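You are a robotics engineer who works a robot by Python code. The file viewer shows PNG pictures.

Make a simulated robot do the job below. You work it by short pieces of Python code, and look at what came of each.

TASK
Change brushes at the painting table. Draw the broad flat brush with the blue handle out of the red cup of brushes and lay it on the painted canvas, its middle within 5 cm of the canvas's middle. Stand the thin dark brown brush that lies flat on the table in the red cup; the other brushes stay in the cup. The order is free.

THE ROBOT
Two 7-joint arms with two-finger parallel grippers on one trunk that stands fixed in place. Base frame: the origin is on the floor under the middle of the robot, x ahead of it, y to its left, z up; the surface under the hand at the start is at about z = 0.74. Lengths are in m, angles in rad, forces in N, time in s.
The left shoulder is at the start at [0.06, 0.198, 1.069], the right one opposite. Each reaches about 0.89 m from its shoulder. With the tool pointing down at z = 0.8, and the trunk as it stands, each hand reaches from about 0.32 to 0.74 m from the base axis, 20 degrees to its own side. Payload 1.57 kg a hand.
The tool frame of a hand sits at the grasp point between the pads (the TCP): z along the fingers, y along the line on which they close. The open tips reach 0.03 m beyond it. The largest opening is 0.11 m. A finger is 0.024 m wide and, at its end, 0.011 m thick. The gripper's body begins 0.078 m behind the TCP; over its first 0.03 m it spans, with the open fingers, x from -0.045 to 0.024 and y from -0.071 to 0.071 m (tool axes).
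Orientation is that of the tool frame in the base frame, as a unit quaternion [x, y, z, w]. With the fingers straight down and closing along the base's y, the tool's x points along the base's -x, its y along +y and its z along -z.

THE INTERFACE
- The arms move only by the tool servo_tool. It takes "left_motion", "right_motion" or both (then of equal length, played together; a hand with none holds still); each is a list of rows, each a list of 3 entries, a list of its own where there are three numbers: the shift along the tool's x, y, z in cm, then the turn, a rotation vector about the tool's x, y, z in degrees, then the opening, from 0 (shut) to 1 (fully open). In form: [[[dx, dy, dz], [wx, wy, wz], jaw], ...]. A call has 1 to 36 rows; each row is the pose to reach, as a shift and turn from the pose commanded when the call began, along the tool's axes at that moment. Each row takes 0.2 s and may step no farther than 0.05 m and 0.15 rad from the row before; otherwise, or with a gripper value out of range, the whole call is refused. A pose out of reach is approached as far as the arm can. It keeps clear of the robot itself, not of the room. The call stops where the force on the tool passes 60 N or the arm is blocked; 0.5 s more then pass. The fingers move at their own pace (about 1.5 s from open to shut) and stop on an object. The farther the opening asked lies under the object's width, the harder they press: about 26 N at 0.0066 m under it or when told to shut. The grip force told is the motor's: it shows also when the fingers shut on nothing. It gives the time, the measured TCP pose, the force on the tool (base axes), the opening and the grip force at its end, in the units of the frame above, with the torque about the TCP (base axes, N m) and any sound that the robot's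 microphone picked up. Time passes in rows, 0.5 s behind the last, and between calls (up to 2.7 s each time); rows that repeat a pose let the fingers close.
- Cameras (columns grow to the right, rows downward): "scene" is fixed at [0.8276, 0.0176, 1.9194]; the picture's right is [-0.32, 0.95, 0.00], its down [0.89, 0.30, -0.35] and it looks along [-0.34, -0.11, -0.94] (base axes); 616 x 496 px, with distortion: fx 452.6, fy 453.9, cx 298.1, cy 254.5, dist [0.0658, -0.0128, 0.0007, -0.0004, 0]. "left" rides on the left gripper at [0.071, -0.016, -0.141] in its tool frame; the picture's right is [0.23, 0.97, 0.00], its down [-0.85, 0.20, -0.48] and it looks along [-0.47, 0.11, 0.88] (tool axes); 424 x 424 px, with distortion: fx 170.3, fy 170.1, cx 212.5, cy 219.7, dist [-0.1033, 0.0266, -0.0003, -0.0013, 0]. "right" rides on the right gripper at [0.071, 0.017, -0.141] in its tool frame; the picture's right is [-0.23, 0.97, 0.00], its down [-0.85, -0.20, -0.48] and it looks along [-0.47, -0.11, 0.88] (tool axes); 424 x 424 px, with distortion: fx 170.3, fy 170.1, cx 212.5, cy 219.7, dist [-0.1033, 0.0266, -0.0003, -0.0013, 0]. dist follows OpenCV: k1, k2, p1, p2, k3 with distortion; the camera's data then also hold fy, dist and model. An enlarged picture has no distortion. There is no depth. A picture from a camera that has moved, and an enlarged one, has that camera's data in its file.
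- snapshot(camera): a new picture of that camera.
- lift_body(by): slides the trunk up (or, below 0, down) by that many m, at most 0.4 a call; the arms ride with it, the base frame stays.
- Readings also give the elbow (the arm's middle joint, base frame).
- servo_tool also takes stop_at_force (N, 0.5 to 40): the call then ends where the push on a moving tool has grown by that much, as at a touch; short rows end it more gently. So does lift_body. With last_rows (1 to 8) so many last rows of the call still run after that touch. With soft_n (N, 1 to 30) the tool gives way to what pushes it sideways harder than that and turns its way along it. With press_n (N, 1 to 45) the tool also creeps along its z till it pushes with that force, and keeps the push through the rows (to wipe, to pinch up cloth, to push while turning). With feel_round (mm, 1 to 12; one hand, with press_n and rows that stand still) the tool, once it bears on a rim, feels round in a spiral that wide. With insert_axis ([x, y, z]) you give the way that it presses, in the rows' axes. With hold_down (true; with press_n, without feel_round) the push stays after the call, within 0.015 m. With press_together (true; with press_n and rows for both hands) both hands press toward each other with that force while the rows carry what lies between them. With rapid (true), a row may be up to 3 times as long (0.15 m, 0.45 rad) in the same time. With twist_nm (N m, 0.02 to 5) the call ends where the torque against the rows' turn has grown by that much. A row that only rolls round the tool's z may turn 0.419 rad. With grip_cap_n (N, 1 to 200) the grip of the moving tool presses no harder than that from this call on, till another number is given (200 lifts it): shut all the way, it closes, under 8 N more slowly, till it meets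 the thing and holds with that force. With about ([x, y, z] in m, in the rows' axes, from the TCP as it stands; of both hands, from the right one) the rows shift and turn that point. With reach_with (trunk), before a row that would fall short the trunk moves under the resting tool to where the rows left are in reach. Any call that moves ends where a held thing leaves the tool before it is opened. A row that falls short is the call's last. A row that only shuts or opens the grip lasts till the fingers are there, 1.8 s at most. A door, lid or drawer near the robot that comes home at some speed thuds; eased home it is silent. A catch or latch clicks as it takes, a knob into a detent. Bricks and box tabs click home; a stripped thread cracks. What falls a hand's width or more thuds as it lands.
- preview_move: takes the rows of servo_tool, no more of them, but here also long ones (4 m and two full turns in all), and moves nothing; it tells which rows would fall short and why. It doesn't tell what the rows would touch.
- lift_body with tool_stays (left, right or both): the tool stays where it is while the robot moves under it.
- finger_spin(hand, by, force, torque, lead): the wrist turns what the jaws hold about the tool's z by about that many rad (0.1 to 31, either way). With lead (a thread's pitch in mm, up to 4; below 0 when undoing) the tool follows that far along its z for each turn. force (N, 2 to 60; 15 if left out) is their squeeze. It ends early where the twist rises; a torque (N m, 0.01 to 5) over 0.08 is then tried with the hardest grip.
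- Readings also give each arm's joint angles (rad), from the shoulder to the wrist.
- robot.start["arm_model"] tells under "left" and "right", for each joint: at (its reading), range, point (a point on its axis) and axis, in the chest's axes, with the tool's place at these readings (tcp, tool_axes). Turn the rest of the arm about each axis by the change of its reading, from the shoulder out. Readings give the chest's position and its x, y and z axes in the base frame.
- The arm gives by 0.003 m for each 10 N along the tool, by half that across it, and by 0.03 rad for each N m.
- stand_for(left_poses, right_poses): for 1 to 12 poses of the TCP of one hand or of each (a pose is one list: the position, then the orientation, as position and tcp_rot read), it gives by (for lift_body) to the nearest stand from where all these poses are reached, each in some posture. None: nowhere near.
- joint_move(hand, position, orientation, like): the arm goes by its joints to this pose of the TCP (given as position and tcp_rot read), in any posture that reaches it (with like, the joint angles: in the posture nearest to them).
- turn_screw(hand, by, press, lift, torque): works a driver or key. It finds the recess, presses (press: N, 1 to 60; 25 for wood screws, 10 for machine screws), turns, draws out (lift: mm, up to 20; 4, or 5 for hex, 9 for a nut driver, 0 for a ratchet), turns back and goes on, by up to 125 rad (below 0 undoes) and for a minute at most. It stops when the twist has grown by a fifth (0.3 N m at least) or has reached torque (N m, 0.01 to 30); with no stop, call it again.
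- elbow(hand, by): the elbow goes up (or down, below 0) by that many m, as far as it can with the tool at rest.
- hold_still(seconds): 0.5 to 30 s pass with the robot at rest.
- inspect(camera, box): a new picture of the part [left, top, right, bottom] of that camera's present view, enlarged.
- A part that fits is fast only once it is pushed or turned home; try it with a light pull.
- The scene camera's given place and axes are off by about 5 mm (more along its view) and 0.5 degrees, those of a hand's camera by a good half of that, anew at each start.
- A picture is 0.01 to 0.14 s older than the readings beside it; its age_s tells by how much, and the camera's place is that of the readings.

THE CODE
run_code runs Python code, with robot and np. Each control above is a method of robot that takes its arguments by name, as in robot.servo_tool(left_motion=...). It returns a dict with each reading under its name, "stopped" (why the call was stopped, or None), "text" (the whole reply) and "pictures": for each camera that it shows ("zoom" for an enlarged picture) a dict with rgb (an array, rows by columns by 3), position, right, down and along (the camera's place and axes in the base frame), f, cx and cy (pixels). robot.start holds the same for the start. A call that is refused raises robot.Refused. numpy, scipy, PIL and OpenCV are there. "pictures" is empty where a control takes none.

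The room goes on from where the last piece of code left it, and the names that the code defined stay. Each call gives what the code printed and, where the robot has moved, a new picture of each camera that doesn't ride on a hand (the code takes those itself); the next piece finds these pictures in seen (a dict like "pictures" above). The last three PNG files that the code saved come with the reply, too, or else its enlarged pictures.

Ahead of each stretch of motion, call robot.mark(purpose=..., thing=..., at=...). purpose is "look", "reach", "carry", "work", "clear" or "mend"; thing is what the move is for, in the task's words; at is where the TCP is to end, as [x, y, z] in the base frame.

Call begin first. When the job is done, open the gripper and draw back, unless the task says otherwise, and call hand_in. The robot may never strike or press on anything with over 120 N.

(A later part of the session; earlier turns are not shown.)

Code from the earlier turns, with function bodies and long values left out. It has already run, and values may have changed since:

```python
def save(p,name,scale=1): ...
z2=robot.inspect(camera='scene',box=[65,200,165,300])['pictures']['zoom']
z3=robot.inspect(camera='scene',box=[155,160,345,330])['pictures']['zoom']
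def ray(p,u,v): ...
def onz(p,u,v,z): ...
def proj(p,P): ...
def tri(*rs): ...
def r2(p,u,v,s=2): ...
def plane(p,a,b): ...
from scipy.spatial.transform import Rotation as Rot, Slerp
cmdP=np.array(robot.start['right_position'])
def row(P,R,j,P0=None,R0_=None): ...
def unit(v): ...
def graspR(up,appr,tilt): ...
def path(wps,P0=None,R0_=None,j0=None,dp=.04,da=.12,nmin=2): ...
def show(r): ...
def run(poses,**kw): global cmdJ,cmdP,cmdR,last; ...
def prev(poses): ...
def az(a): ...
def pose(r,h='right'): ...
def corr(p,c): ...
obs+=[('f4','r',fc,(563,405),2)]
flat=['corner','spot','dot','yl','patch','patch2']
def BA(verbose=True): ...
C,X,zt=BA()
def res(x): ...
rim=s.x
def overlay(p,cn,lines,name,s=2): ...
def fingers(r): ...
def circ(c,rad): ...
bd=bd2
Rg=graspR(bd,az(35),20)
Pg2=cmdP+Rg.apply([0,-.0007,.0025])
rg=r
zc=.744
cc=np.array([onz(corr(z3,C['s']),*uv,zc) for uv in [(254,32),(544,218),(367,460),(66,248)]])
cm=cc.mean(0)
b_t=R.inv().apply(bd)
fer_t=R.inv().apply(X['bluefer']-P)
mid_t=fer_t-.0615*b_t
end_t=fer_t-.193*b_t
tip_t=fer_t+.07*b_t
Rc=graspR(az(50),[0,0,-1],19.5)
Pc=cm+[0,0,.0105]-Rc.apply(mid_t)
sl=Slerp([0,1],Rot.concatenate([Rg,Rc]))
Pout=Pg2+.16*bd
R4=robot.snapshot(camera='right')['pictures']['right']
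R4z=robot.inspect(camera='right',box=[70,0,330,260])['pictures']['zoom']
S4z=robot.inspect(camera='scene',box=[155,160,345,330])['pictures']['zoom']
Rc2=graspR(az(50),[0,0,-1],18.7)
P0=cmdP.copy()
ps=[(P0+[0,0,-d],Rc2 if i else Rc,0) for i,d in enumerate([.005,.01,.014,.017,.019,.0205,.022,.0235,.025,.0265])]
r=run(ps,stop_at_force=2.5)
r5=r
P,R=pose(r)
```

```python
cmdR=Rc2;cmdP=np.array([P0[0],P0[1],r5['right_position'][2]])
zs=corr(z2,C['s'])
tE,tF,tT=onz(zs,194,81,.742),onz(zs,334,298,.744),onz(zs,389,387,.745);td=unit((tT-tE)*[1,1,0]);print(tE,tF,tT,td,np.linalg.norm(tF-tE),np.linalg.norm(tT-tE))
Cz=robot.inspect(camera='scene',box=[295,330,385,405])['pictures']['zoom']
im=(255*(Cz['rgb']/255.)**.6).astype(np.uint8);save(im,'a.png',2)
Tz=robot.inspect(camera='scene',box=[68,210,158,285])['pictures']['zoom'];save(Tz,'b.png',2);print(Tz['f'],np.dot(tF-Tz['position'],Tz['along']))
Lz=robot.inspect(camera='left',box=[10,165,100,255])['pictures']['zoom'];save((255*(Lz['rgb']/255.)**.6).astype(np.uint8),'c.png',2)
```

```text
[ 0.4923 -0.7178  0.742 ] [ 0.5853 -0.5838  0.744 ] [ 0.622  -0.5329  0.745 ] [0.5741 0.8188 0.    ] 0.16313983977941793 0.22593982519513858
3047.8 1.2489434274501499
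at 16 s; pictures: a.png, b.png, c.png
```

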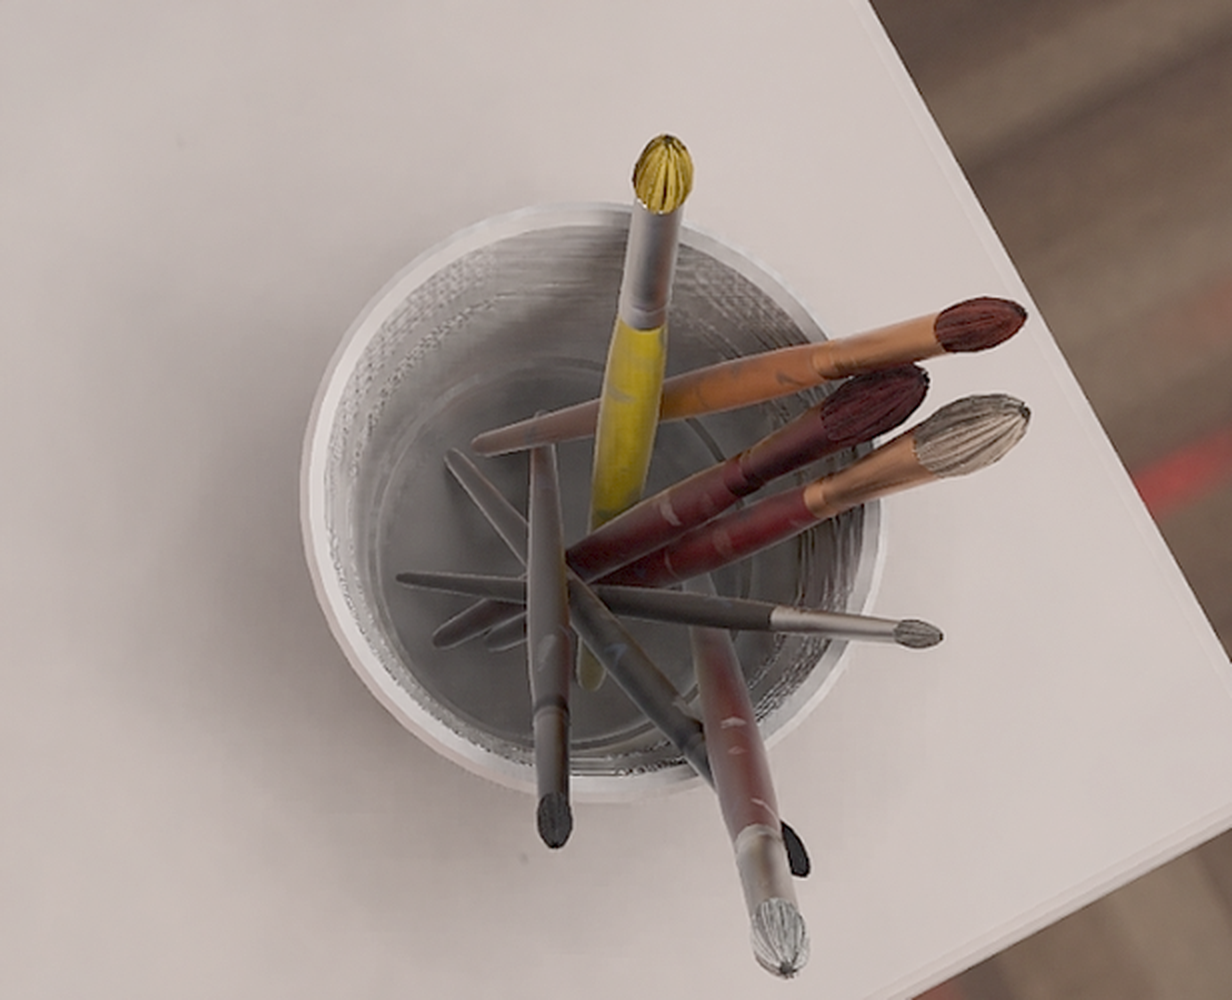

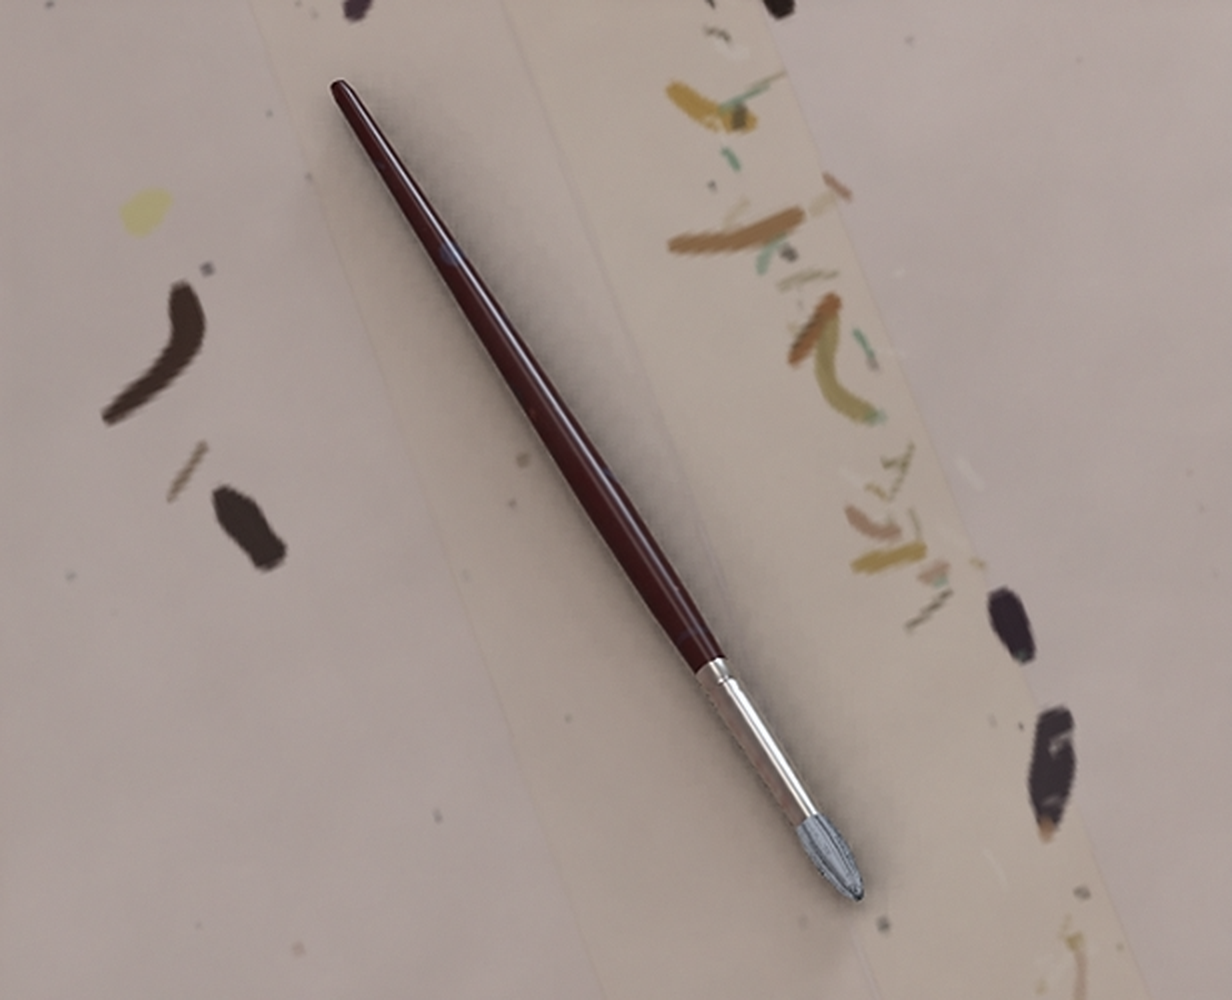

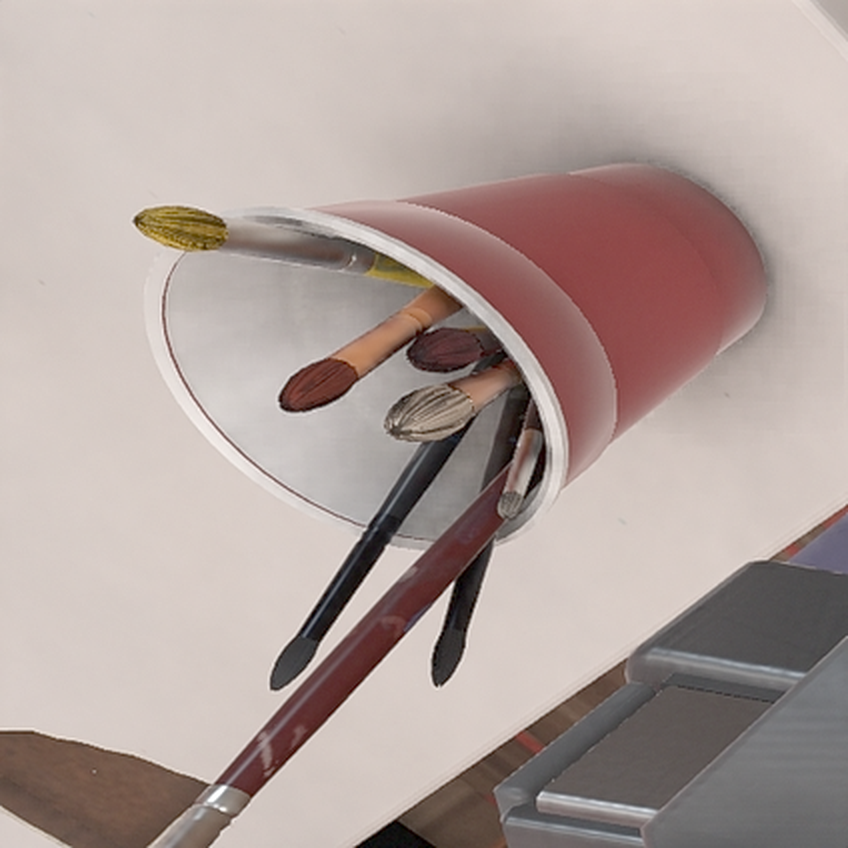

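```python
Cc=corr(Cz,C['s']);Lc=corr(Lz,C['l'])
def onz2(p,u,v,z,s=2): return onz(p,(u+.5)/s-.5,(v+.5)/s-.5,z)
B={'yellow':((590,684),(666,137),(135,219),.0058),'orange':((477,445),(1026,313),(281,406),.0048),'dred':((438,640),(928,377),(408,352),.0052),'brown':((492,645),(1028,407),(387,432),.005),
'small':((400,578),(942,637),(507,519),.0038),'blk1':((541,413),(555,847),(272,689),.004),'blk2':((452,455),(802,875),(438,686),.0042)}
segs={}
for k,(e,t,tl,rad) in B.items():
    E=onz2(Cc,*e,.744);T,er=tri(r2(Cc,*t),r2(Lc,*tl));segs[k]=(E,T,rad);print(k,E-[rim[0],rim[1],0],T,np.round(er,4))
dl=unit(X['long']-X['longfer']);segs['long']=(X['long']-dl*(X['long'][2]-.744)/dl[2],X['long'],.0052)
ts=np.linspace(0,1,90)
prof=lambda t,rad:np.interp(t,[0,.52,.72,1],[.42,1,.72,.6])*rad
OP=np.vstack([E+np.outer(ts,T-E) for E,T,rad in segs.values()]);OR=np.concatenate([prof(ts,rad) for E,T,rad in segs.values()])
from scipy.spatial.distance import cdist
out=[]
tt=np.linspace(0,.13,45);rr=prof(tt/.226,.0048)
for ex in np.arange(-.026,.027,.002):
  for ey in np.arange(-.026,.027,.002):
    if np.hypot(ex,ey)>.026:continue
    for a in range(-160,-20,10):
        E=np.array([rim[0]+ex,rim[1]+ey,.744]);Q=rim[:3]+.040*az(a);u=unit(Q-E)
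        D=cdist(E+np.outer(tt,u),OP)-rr[:,None]-OR[None]
        out.append((D.min(),D[4:].min(),ex,ey,a,np.degrees(np.arccos(u[2]))))
out=np.array(out)
for lo,hi in((0,11),(11,14),(14,17),(17,20),(20,24),(24,35)):
    o=out[(out[:,5]>=lo)&(out[:,5]<hi)];print(lo,hi);print(o[np.argsort(-o[:,0])[:4]])
```

```text
yellow [0.0179 0.0136 0.744 ] [0.6303 0.048  0.8856] [0.0002 0.0002]
orange [-0.0167 -0.0188  0.744 ] [0.646  0.1086 0.9241] [0.0005 0.0005]
dred [ 0.0192 -0.0152  0.744 ] [0.6531 0.0994 0.8839] [0.0014 0.0014]
brown [ 0.0169 -0.0055  0.744 ] [0.6578 0.1143 0.9096] [0.0003 0.0003]
small [ 0.0109 -0.0252  0.744 ] [0.6939 0.1135 0.8858] [0.0002 0.0002]
blk1 [-0.0261 -0.0092  0.744 ] [0.7461 0.0625 0.9045] [0.0002 0.0002]
blk2 [-0.0135 -0.0227  0.744 ] [0.7379 0.1009 0.9019] [0.0001 0.0001]
0 11
[[   0.0073    0.0076   -0.       -0.026  -110.        9.2305]
 [   0.0073    0.0082   -0.       -0.026  -100.        7.7868]
 [   0.0073    0.0088   -0.       -0.026   -90.        7.2322]
 [   0.0072    0.0086   -0.       -0.026   -80.        7.7868]]
11 14
[[   0.0069    0.0069   -0.       -0.026  -120.       11.1712]
 [   0.0068    0.0073   -0.002    -0.024   -60.       12.4903]
 [   0.0067    0.0072   -0.       -0.026   -60.       11.1712]
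 [   0.0065    0.008     0.026    -0.      -30.       11.1712]]
14 17
[[  0.007    0.007   -0.002   -0.024  -50.      14.4829]
 [  0.0063   0.0063  -0.002   -0.024  -40.      16.5036]
 [  0.0062   0.0063  -0.002   -0.022  -50.      14.7413]
 [  0.0062   0.0071   0.026   -0.     -50.      15.5231]]
17 20
[[  0.0058   0.0065   0.026   -0.     -60.      17.6756]
 [  0.0055   0.0055   0.024    0.004  -50.      17.4525]
 [  0.0055   0.0059   0.026   -0.     -70.      19.7247]
 [  0.0055   0.0055  -0.002   -0.024  -30.      18.4744]]
20 24
[[  0.0053   0.0053   0.024    0.006  -60.      20.3127]
 [  0.0047   0.0047   0.026   -0.     -80.      21.6353]
 [  0.0045   0.0045   0.024    0.006  -70.      22.0978]
 [  0.0042   0.0042   0.024    0.004  -70.      21.2259]]
24 35
[[   0.0032    0.0032    0.024     0.008   -80.       24.5389]
 [   0.003     0.003    -0.008     0.02   -120.       26.889 ]
 [   0.0027    0.0027   -0.004     0.018  -130.       25.7727]
 [   0.0026    0.0031    0.024     0.01    -80.       25.3443]]
at 16 s; pictures: none, as the robot has not moved
```

```python
robot.mark(purpose='clear',thing='broad flat brush with the blue handle',at=[float(v) for v in cmdP+[0,0,.05]])
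P0=cmdP.copy()
r=run([(P0+[0,0,.0006],Rc2,.16),(P0+[0,0,.0006],Rc2,.32)])
Rt=graspR(td,[0,0,-1],4)
Gt=tE+td*.152;Gt[2]=.739
Pt=Gt+[0,0,.0016]-Rt.apply([0,0,.03]);print(Pt,(Pt+Rt.apply([-.012,0,.03])))
ps=path([(P0+[.004,0,.045],Rc2,.32),(P0*.55+Pt*.45+[0,0,.085],Slerp([0,1],Rot.concatenate([Rc2,Rt]))(.5),.32),(Pt+[0,0,.035],Rt,.32)],dp=.04)
print(len(ps),prev(ps+[(Pt,Rt,.3)]))
R5z=robot.inspect(camera='right',box=[70,0,330,260])['pictures']['zoom'];save(R5z,'c.png',1.5)
if r['right_width']>.028:
    robot.mark(purpose='reach',thing='thin dark brown brush',at=[float(v) for v in Pt])
    r=run(ps);r6=r
    R6z=robot.inspect(camera='right',box=[80,20,320,260])['pictures']['zoom']
    overlay(R6z,'r',fingers(r)+[([tE,tF],(255,255,0))],'b.png')
    S6z=robot.inspect(camera='scene',box=[155,160,345,330])['pictures']['zoom'];save(S6z,'a.png',2)
```

```text
t 17.7 stopped None P [0.4476, -0.2375, 0.7783] err [-0.0018 -0.0012  0.0015] rot err [ 0.1418 -0.0835  0.1135]
 F [-0.6, 0.9, -1.1] M [-0.01, 0.03, -0.01] w 0.0354 gf 0.1 q [0.176, 0.742, 0.206, 1.874, -0.897, 1.019, -0.168] elbow [0.2904, -0.3004, 1.2496] chest [0.0032, 0.0005, 1.0694]
  > right joints allow a turn about the tool's z of: [4.538, -2.967]
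[ 0.5807 -0.5917  0.7705] [ 0.5864 -0.5836  0.7398]
13 right hand would fall short: row 13, 14 (row 13: joint 6 at its end (1 is at the shoulder); short by 0.005 m and 0.0 rad; no clear posture reaches the last pose from here; it does with the tool turned by [-0.157, -0.209, 0.017] rad about the base axes; with reach_with the robot looks for a place from which the rows are in reach)
t 22.1 stopped None P [0.5765, -0.5923, 0.8047] err [-0.0042 -0.0006 -0.0008] rot err [-0.0912 -0.0397  0.1187]
 F [-0.9, -0.2, 0.4] M [0.01, -0.02, 0.02] w 0.0354 gf 0.1 q [0.557, 1.283, -0.384, 0.239, 0.017, 1.419, -1.585] elbow [0.3124, -0.3796, 1.0603] chest [0.0017, 0.0001, 1.0697]
  > right joints allow a turn about the tool's z of: [0.0, 0.0]
at 22 s; pictures: scene, c.png, b.png, a.png
```

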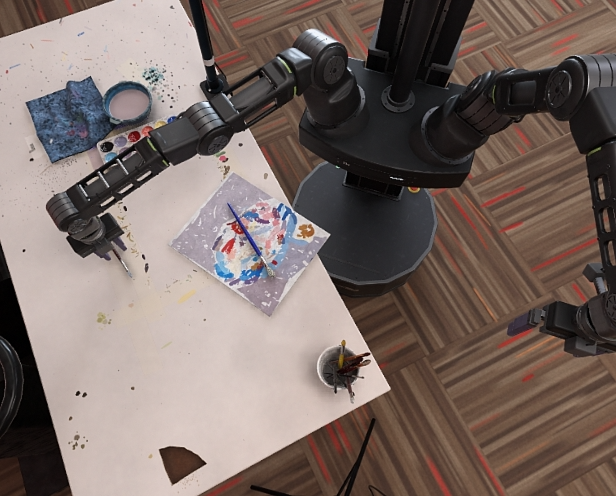

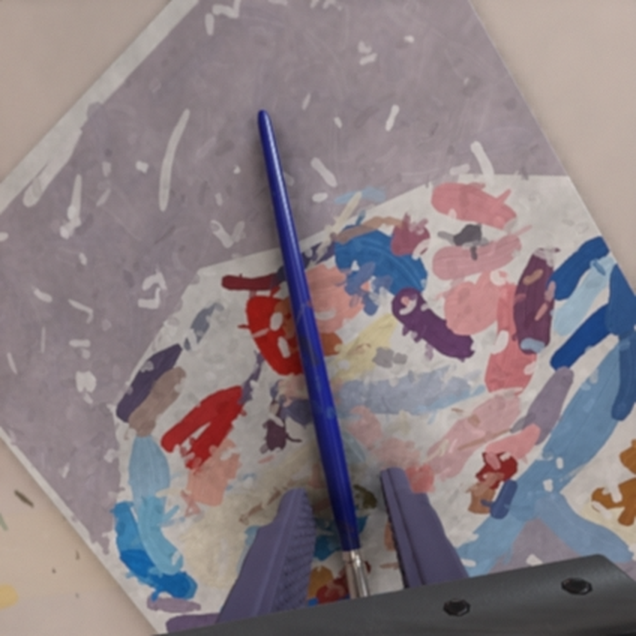

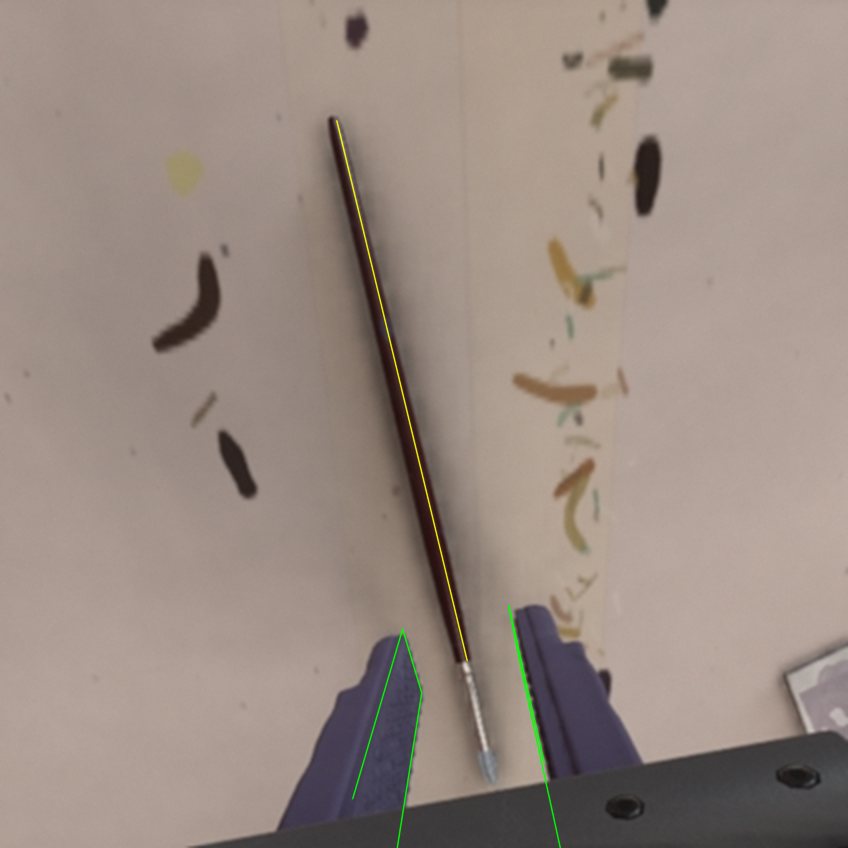

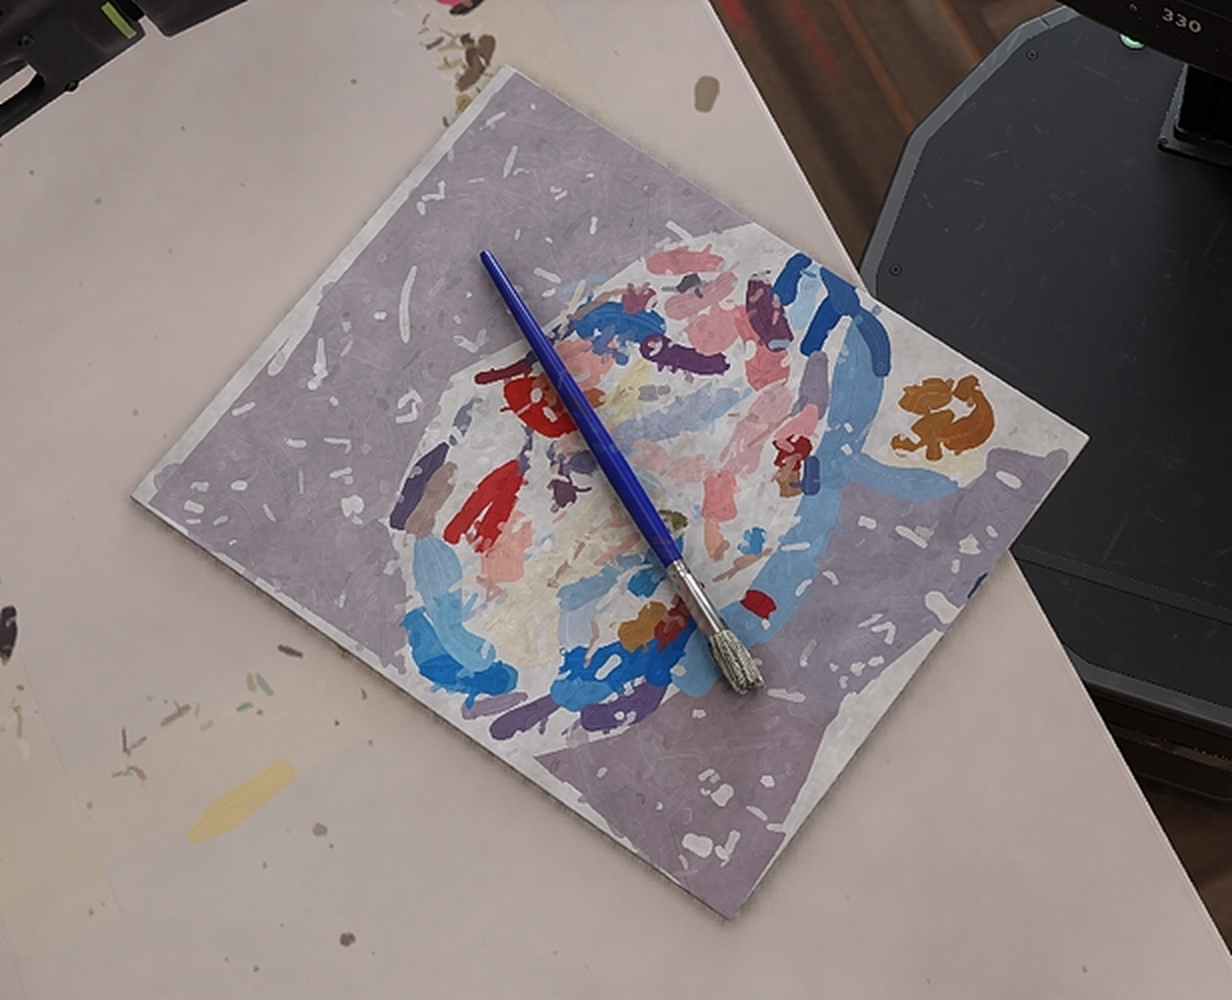

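```python
for k,a,b in [('m1',(207,268),(224,250)),('m2',(146,211),(185,172)),('m3',(523,460),(396,490)),('m4',(788,252),(578,418)),('tE',(336,82),(332,117)),('tF',(710,665),(463,662)),('tT',(860,898),(492,786))]:
    obs+=[(k,'s',Tz,a,2),(k,'r',R6z,b,2)]
    print(k,tri(r2(corr(Tz,C['s']),*a),r2(corr(R6z,C['r']),*b)))
flat+=['m1','m2','m3','m4']
q=corr(R6z,C['r'])
tE2,tF2=onz2(q,332,117,.741),onz2(q,463,662,.7445);td2=unit((tF2-tE2)*[1,1,0]);print(tE2,tF2,td2)
outw=np.array([td2[1],-td2[0],0])
Gt=tF2-td2*.011;Gt[2]=.739
for lean in (1,1.5,2,2.5,3,4,5):
    Rt2=graspR(td2,np.array([0,0,-1])+np.tan(np.radians(lean))*outw,3)
    Pt2=Gt+[0,0,.002]-Rt2.apply([0,0,.03])
    print(lean,Pt2,prev(path([(Pt2+[0,0,.012],Rt2,.25),(Pt2-[0,0,.003],Rt2,.22)],dp=.01)+[(Pt2+[0,0,.03],Rt2,0)]))
```

```text
m1 (array([ 0.5384, -0.7274,  0.7379]), [0.00043935145860677906, 0.0004393514586067075])
m2 (array([ 0.5304, -0.7464,  0.737 ]), [0.0003535184458798579, 0.00035351844587978485])
m3 (array([ 0.5562, -0.6448,  0.7369]), [0.00017416339112243277, 0.00017416339112254442])
m4 (array([ 0.4964, -0.6131,  0.7371]), [0.0002244857549430218, 0.00022448575494295666])
tE (array([ 0.4922, -0.7193,  0.7412]), [0.00025226645972432297, 0.00025226645972422474])
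tF (array([ 0.5865, -0.5843,  0.744 ]), [0.000409788664579978, 0.00040978866458000535])
tT (array([ 0.6216, -0.5348,  0.7415]), [0.0006398922179294388, 0.0006398922179294053])
[ 0.4924 -0.7195  0.741 ] [ 0.5867 -0.5846  0.7445] [0.5729 0.8197 0.    ]
1 [ 0.5809 -0.592   0.771 ] right hand would fall short: row 1 (row 1: joint 6 at its end (1 is at the shoulder); short by 0.004 m and 0.0 rad; another posture of the arm reaches the last pose; with reach_with the robot looks for a place from which the rows are in reach)
1.5 [ 0.5807 -0.5919  0.7709] every row is in reach
2 [ 0.5804 -0.5917  0.7709] every row is in reach
2.5 [ 0.5802 -0.5916  0.7709] every row is in reach
3 [ 0.58   -0.5914  0.7709] every row is in reach
4 [ 0.5796 -0.5911  0.7709] every row is in reach
5 [ 0.5792 -0.5908  0.7708] every row is in reach
at 22 s; pictures: scene
```

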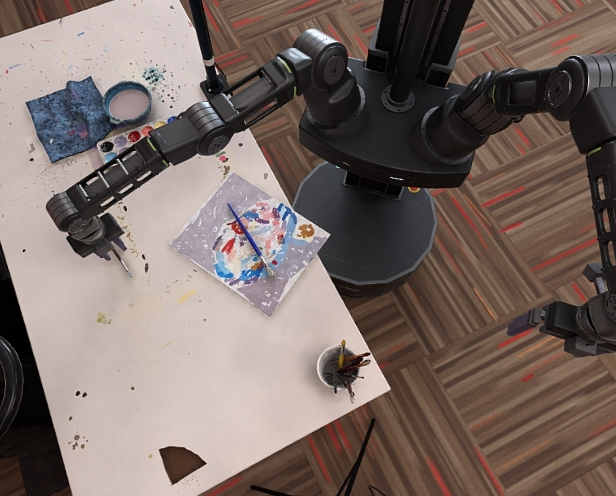

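```python
Rt2=graspR(td2,np.array([0,0,-1])+np.tan(np.radians(3))*outw,3)
Pt2=Gt+[0,0,.002]-Rt2.apply([0,0,.03])+outw*.0005
robot.mark(purpose='reach',thing='thin dark brown brush',at=[float(v) for v in Pt2])
sl=Slerp([0,1],Rot.concatenate([cmdR,Rt2]))
hs=[.03,.025,.02,.015,.01,.006,.003,.001,-.0005,-.002,-.0035,-.005]
ps=[(Pt2+[0,0,h],sl(min(1,(i+1)/3)),max(.24,.32-.02*(i+1))) for i,h in enumerate(hs)]
r=run(ps,stop_at_force=3);r7=r
P,R=pose(r);print('corners',P+R.apply([[-.012,.023,.03],[-.012,-.023,.03]]),'brush in tool',R.inv().apply(tF2-P))
R7z=robot.inspect(camera='right',box=[150,130,280,260])['pictures']['zoom']
overlay(R7z,'r',fingers(r)+[([tE2,tF2],(255,255,0))],'b.png')
```

```text
t 24.6 stopped stopped in row 10 (right hand): the force on the tool changed by as much as was asked; the commanded pose now lies on the row's line, as far along as the tool got P [0.5802, -0.5931, 0.7705] err [-0.0002 -0.0014  0.0046] rot err [ 0.3427  0.1614 -0.0514]
 F [0.2, 0.9, 0.7] M [0.05, -0.04, -0.01] w 0.0251 gf 0.0 q [0.532, 1.201, -0.368, 0.503, 0.014, 1.196, -1.59] elbow [0.31, -0.3806, 1.0854] chest [0.0017, 0.0001, 1.0694]
  > right joints allow a turn about the tool's z of: [4.712, -1.396]
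  > stopped in row 10 (right hand): the force on the tool changed by as much as was asked; the commanded pose now lies on the row's line, as far along as the tool got
corners [[ 0.5686 -0.5721  0.7389]
 [ 0.6062 -0.5985  0.7411]] brush in tool [-0.0119  0.0008  0.0254]
at 25 s; pictures: scene, b.png
```

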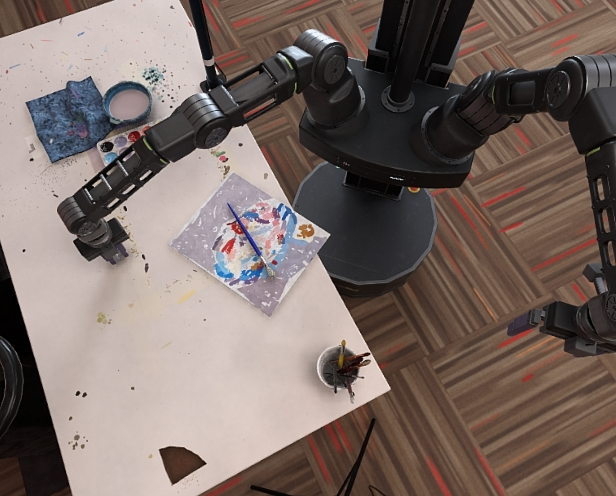

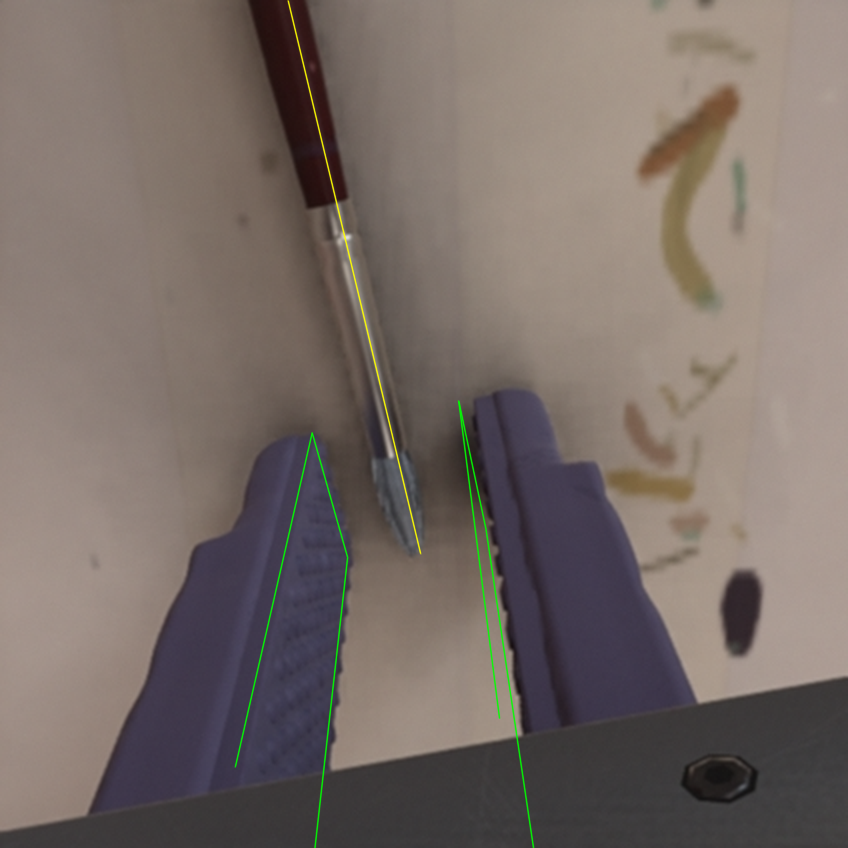

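```python
R7=robot.snapshot(camera='right')['pictures']['right']
overlay(R7,'r',fingers(r7)+[([tE2+(tF2-tE2)*t for t in np.linspace(0,1,10)],(255,255,0))],'c.png')
R7b=robot.inspect(camera='right',box=[150,130,280,260])['pictures']['zoom'];save(R7b,'b.png',2)
S7z=robot.inspect(camera='scene',box=[40,165,180,295])['pictures']['zoom'];overlay(S7z,'s',fingers(r7)+[([tE2,tF2],(255,255,0))],'a.png')
print(r7['text'])
```

```text
time: 24.6
left_position: [0.5315, 0.4057, 1.0441]
left_tcp_rot: [0.001, 1.0, 0.0, -0.001]
left_ft_force: [-0.3, -0.4, 0.5]
left_moment: [0.01, -0.02, -0.04]
left_width: 0.11
left_gripper_force: 0.1
left_joint angles: [-0.216, 0.447, -0.681, 1.286, -0.047, 1.36, -0.389]
left_elbow: [0.2192, 0.2797, 1.3236]
right_position: [0.5802, -0.5931, 0.7705]
right_tcp_rot: [-0.461, 0.887, -0.032, -0.011]
right_ft_force: [0.2, 0.9, 0.7]
right_moment: [0.05, -0.04, -0.01]
right_width: 0.0251
right_gripper_force: 0.0
right_joint angles: [0.532, 1.201, -0.368, 0.503, 0.014, 1.196, -1.59]
right_elbow: [0.31, -0.3806, 1.0854]
right joints allow a turn about the tool's z of: [4.712, -1.396]
trunk travel left (down, up): [-0.517, 0.073]
chest position: [0.0017, 0.0001, 1.0694]
chest axes: [[1.0, 0.0, -0.0022], [0.0, 1.0, 0.0004], [0.0022, -0.0004, 1.0]]
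stopped in row 10 (right hand): the force on the tool changed by as much as was asked; the commanded pose now lies on the row's line, as far along as the tool got
at 25 s; pictures: c.png, b.png, a.png
```

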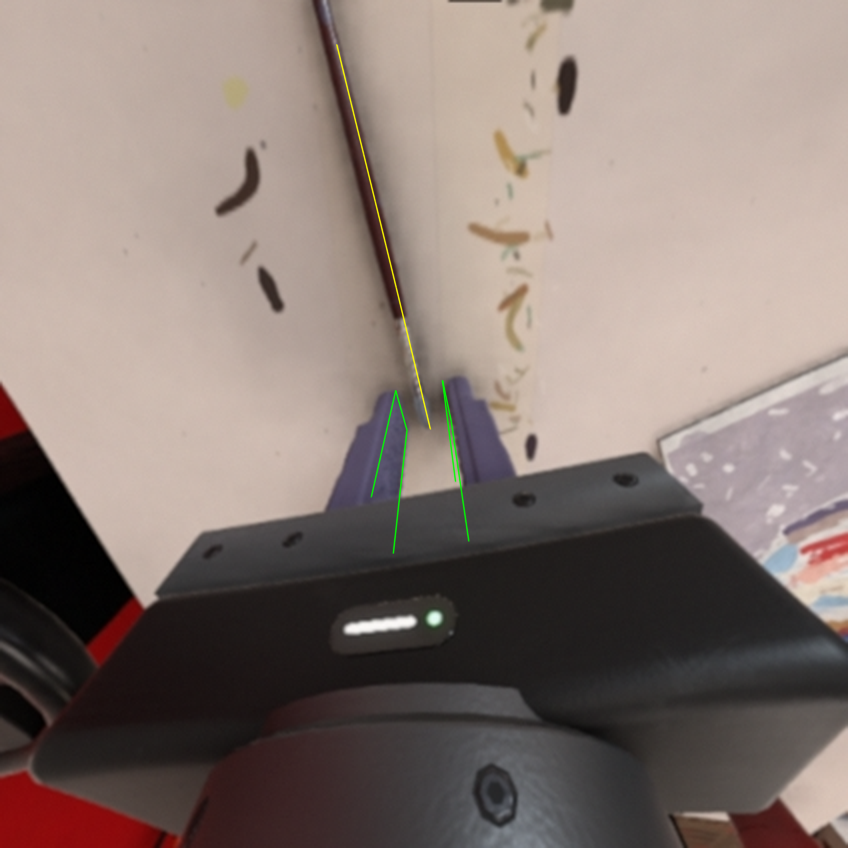

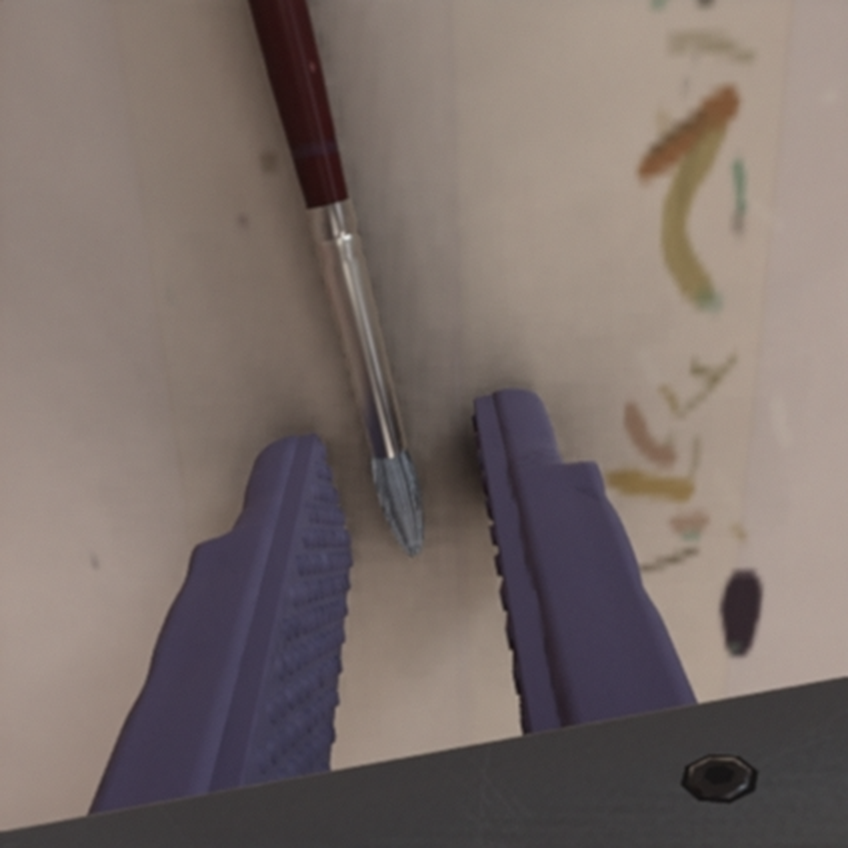

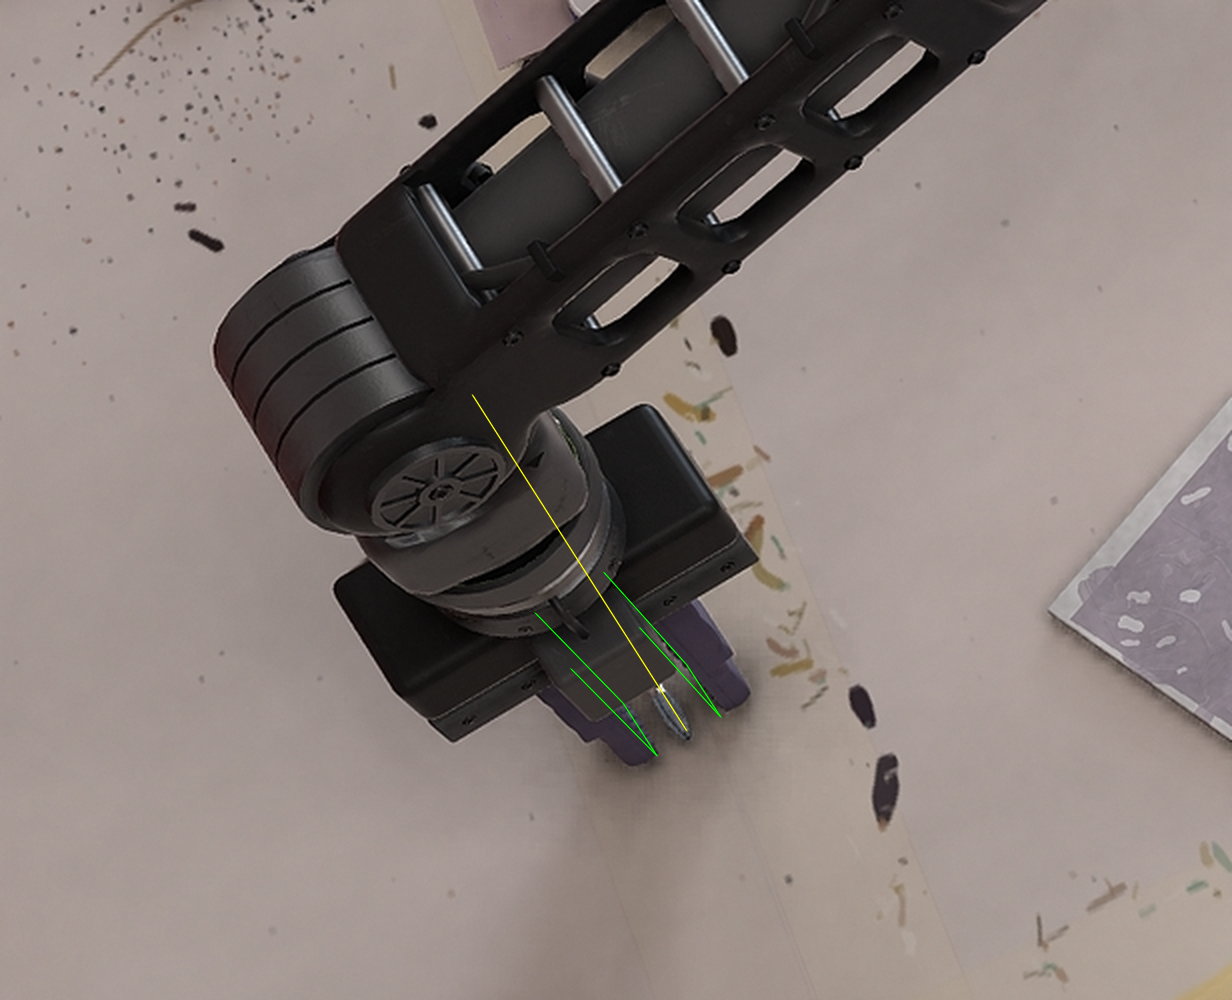

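```python
q=corr(R7b,C['r']);q2=corr(R7,C['r'])
tF3=onz2(q,328,204,.7445);tT3=onz2(q,414,556,.7435);tH=onz2(q2,321,2,.742)
td3=unit((tF3-tH)*[1,1,0]);print(tF3,tT3,tH,td3,unit((tT3-tF3)*[1,1,0]),tF3-tF2,np.linalg.norm(tT3-tF3))
cmdR=Rt2;cmdP=np.array([Pt2[0],Pt2[1],r7['right_position'][2]])
outw=np.array([td3[1],-td3[0],0])
Gt=tF3-td3*.011;Gt[2]=.739
for lean in (3,3.5,4,5):
    Rt3=graspR(td3,np.array([0,0,-1])+np.tan(np.radians(lean))*outw,3)
    Pt3=Gt+[0,0,.002]-Rt3.apply([0,0,.03])
    print(lean,Pt3,prev(path([(cmdP*.85+Pt3*.15+[0,0,.008],Rt3,.25),(cmdP*.15+Pt3*.85+[0,0,.008],Rt3,.25),(Pt3-[0,0,.003],Rt3,.22)],dp=.015)+[(Pt3+[0,0,.03],Rt3,0)]))
```

```text
[ 0.5538 -0.6335  0.7445] [ 0.5882 -0.5848  0.7435] [ 0.4876 -0.7293  0.742 ] [0.5689 0.8224 0.    ] [ 0.5761  0.8174 -0.    ] [-0.0329 -0.0489  0.    ] 0.05961558967907806
3 [ 0.5472 -0.6404  0.7709] every row is in reach
3.5 [ 0.547  -0.6402  0.7709] every row is in reach
4 [ 0.5468 -0.6401  0.7709] every row is in reach
5 [ 0.5463 -0.6398  0.7708] every row is in reach
at 25 s; pictures: scene
```

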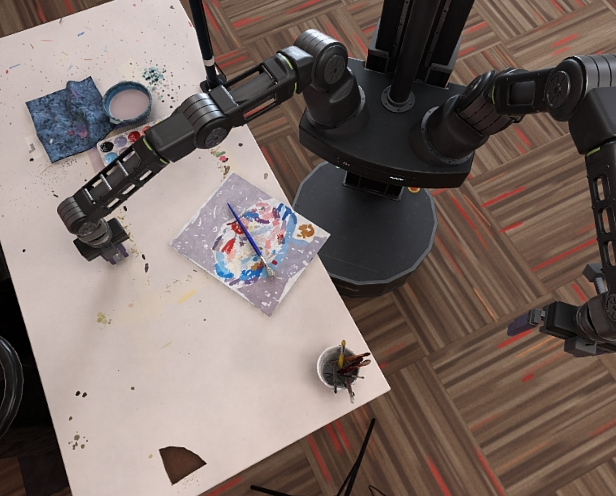

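```python
Rt3=graspR(td3,np.array([0,0,-1])+np.tan(np.radians(3.5))*outw,3)
Pt3=Gt+[0,0,.002]-Rt3.apply([0,0,.03]);Pt3[2]=cmdP[2]+.0006
ps=path([(cmdP*.9+Pt3*.1+[0,0,.008],Rt3,.24),(cmdP*.1+Pt3*.9+[0,0,.008],Rt3,.24),(Pt3,Rt3,.24)],dp=.014)
robot.mark(purpose='mend',thing='thin dark brown brush',at=[float(v) for v in Pt3])
r=run(ps);r8=r
P,R=pose(r);print('corners',P+R.apply([[-.012,.023,.03],[-.012,-.023,.03]]),'brush in tool',R.inv().apply(tF3-P))
R8z=robot.inspect(camera='right',box=[150,130,280,260])['pictures']['zoom']
overlay(R8z,'r',fingers(r)+[([tH,tF3],(255,255,0))],'b.png')
```

```text
t 27.0 stopped None P [0.5466, -0.6397, 0.7732] err [-0.0004  0.0005  0.0021] rot err [ 0.1221  0.0569 -0.1547]
 F [0.3, 0.1, -0.5] M [0.02, -0.03, -0.02] w 0.0251 gf 0.2 q [0.628, 1.183, -0.351, 0.482, 0.024, 1.192, -1.684] elbow [0.2944, -0.398, 1.0863] chest [0.0017, -0.0, 1.0694]
  > right joints allow a turn about the tool's z of: [4.712, -1.396]
corners [[ 0.5352 -0.619   0.7413]
 [ 0.5729 -0.6453  0.744 ]] brush in tool [-0.0107 -0.0007  0.0283]
at 27 s; pictures: scene, b.png
```

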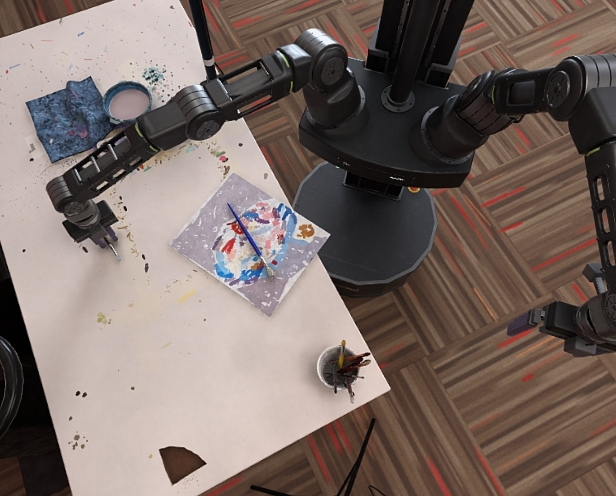

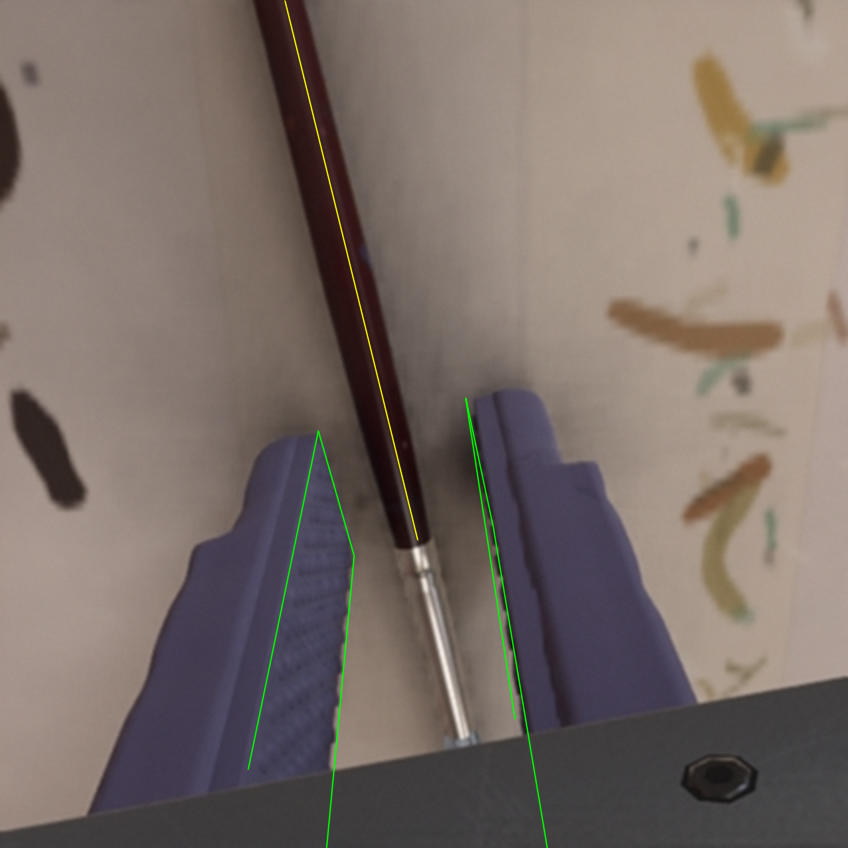

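```python
Pq=cmdP+[0,0,-.003]+outw*.0005
robot.mark(purpose='reach',thing='thin dark brown brush',at=[float(v) for v in Pq+[0,0,.002]])
r=run([(Pq,Rt3,.2),(Pq,Rt3,0)],grip_cap_n=20);r9=r
R9z=robot.inspect(camera='right',box=[150,130,280,260])['pictures']['zoom'];save(R9z,'a.png',1.5)
P,R=pose(r9);fer_t=R.inv().apply(tF3-P);up_t=R.inv().apply(unit(tF3-(tF3-td3*.164)*[1,1,0]-[0,0,.7412]));print(fer_t,up_t)
end_t=fer_t-.164*up_t
Eb=np.array([rim[0]-.001,rim[1]-.0235,.743]);Q=rim[:3]+.039*az(-52);ui=unit(Q-Eb);print(ui,np.degrees(np.arccos(ui[2])))
def alignR(A,u,ut):
    R=graspR(u,az(A),3);v=R.apply(ut);ax=np.cross(v,u)
    return Rot.from_rotvec(ax/np.linalg.norm(ax)*np.arcsin(np.linalg.norm(ax)))*R
def carry(A):
    Ri=alignR(A,ui,up_t);Pi=Eb-Ri.apply(end_t);sl=Slerp([0,1],Rot.concatenate([Rt3,Ri]))
    Pa=Pi+.135*ui
    lean=Rot.from_rotvec(np.cross([0,0,-1],outw)*np.radians(3))
    ps=path([(cmdP+[-.003,.003,.04],lean*Rt3,0),(np.array([.59,-.42,.97]),sl(.45),0),(Pa+[-.025,-.075,.012],sl(.92),0),(Pa,Ri,0)],dp=.04,da=.12)
    return Ri,Pi,ps
for A in (35,45,55):
    Ri,Pi,ps=carry(A);print(A,len(ps),Pi,Ri.apply([0,0,1]),prev(ps+[(Pi+.07*ui,Ri,0),(Pi,Ri,0),(Pi-Ri.apply([0,0,.05]),Ri,.3)]))
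Ri,Pi,ps=carry(45)
for P,R,j in ps:
    e=P+R.apply(end_t);print(P,e,round(np.hypot(*(e[:2]-rim[:2])),3))
```

```text
t 28.3 stopped None P [0.5472, -0.6404, 0.7705] err [-0.0002  0.0001  0.0024] rot err [ 0.2728  0.2689 -0.0598]
 F [-0.1, 0.6, 1.9] M [0.06, 0.0, 0.01] w 0.0065 gf 21.3 q [0.634, 1.203, -0.349, 0.447, 0.023, 1.211, -1.684] elbow [0.2933, -0.3998, 1.0797] chest [0.0015, 0.0001, 1.0694]
  > right joints allow a turn about the tool's z of: [4.712, -1.396]
[-0.0108 -0.0001  0.0255] [-0.9975  0.     -0.0712]
[ 0.2188 -0.0633  0.9737] 13.163407584287429
35 22 [0.6982 0.0061 0.8977] [ 0.7785  0.5917 -0.2096] every row is in reach
45 22 [0.701  0.0027 0.8968] [ 0.6699  0.7211 -0.1768] every row is in reach
55 21 [ 0.7043 -0.0001  0.8959] [ 0.542   0.8285 -0.1411] every row is in reach
[ 0.5459 -0.64    0.7833] [ 0.4602 -0.7686  0.7542] 0.854
[ 0.5444 -0.6365  0.8134] [ 0.4592 -0.7655  0.7844] 0.851
[ 0.5469 -0.6203  0.8475] [ 0.4612 -0.7472  0.8117] 0.833
[ 0.5517 -0.5948  0.8753] [ 0.4659 -0.7176  0.8273] 0.803
[ 0.5575 -0.5652  0.8985] [ 0.4725 -0.682   0.8364] 0.767
[ 0.5641 -0.5335  0.9186] [ 0.4807 -0.6427  0.842 ] 0.727
[ 0.5712 -0.5005  0.9362] [ 0.4904 -0.6007  0.8459] 0.684
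[ 0.5788 -0.4666  0.9518] [ 0.5013 -0.5568  0.8489] 0.639
[ 0.587  -0.4321  0.9656] [ 0.5133 -0.5119  0.8519] 0.592
[ 0.5961 -0.3972  0.9778] [ 0.5265 -0.467   0.8553] 0.546
[ 0.6064 -0.3623  0.9892] [ 0.5411 -0.4224  0.8593] 0.499
[ 0.6176 -0.3275  0.9997] [ 0.5569 -0.3779  0.8637] 0.452
[ 0.6295 -0.2926  1.0093] [ 0.5736 -0.3335  0.8682] 0.404
[ 0.642  -0.2576  1.0179] [ 0.591  -0.2892  0.8725] 0.357
[ 0.6548 -0.2225  1.0254] [ 0.6088 -0.2449  0.8767] 0.309
[ 0.6677 -0.1872  1.0316] [ 0.6268 -0.2005  0.8803] 0.262
[ 0.6807 -0.1517  1.0363] [ 0.6449 -0.1561  0.8832] 0.215
[ 0.6934 -0.116   1.0393] [ 0.6628 -0.1116  0.8851] 0.168
[ 0.7058 -0.08    1.0403] [ 0.6803 -0.067   0.8856] 0.122
[ 0.7178 -0.0441  1.0365] [ 0.6972 -0.0232  0.882 ] 0.079
[ 0.7263 -0.0186  1.0312] [0.7089 0.0075 0.8771] 0.052
[ 0.7305 -0.0058  1.0283] [0.7147 0.0227 0.8745] 0.043
at 28 s; pictures: scene, a.png
```

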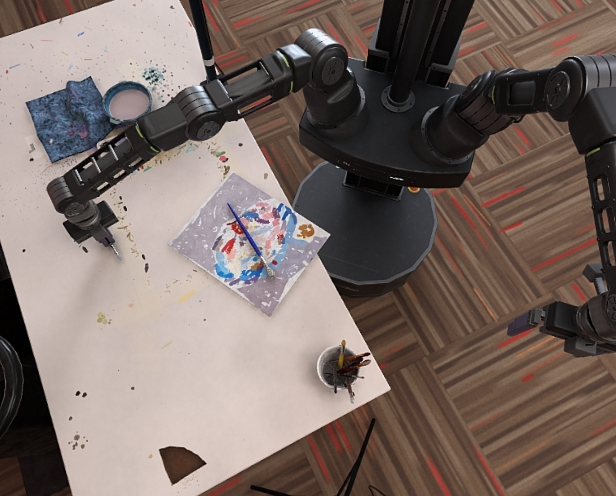

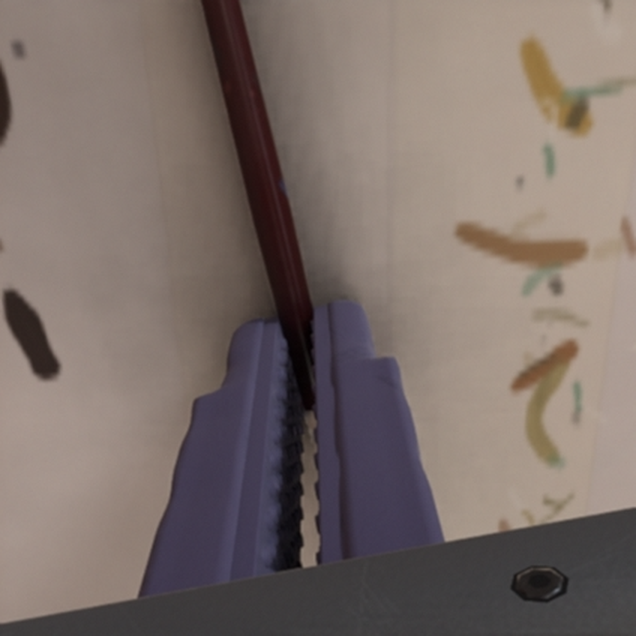

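```python
robot.mark(purpose='carry',thing='thin dark brown brush',at=[float(v) for v in Pi])
r=run(ps);r10=r
R10=robot.snapshot(camera='right')['pictures']['right']
R10z=robot.inspect(camera='right',box=[90,0,330,240])['pictures']['zoom']
S10z=robot.inspect(camera='scene',box=[275,325,385,415])['pictures']['zoom']
L10z=robot.inspect(camera='left',box=[0,165,100,265])['pictures']['zoom']
P,R=pose(r)
lines=fingers(r)+[(P+R.apply([end_t,fer_t+.06*up_t]),(255,255,0)),(circ(rim,rim[3]),(0,255,255))]
overlay(S10z,'s',lines,'a.png');overlay(R10z,'r',lines,'b.png');overlay(L10z,'l',lines,'c.png')
```

```text
t 33.8 stopped None P [0.728, -0.0073, 1.0295] err [-0.0025 -0.0015  0.0012] rot err [ 0.0883 -0.063   0.0705]
 F [0.0, 1.5, -0.3] M [0.0, 0.02, 0.02] w 0.0065 gf 21.0 q [0.368, 0.826, 0.559, 1.583, 1.641, 0.401, -2.414] elbow [0.3, -0.3302, 1.2228] chest [0.0032, 0.0006, 1.0696]
  > right joints allow a turn about the tool's z of: [5.411, -0.524]
at 34 s; pictures: scene, a.png, b.png, c.png
```

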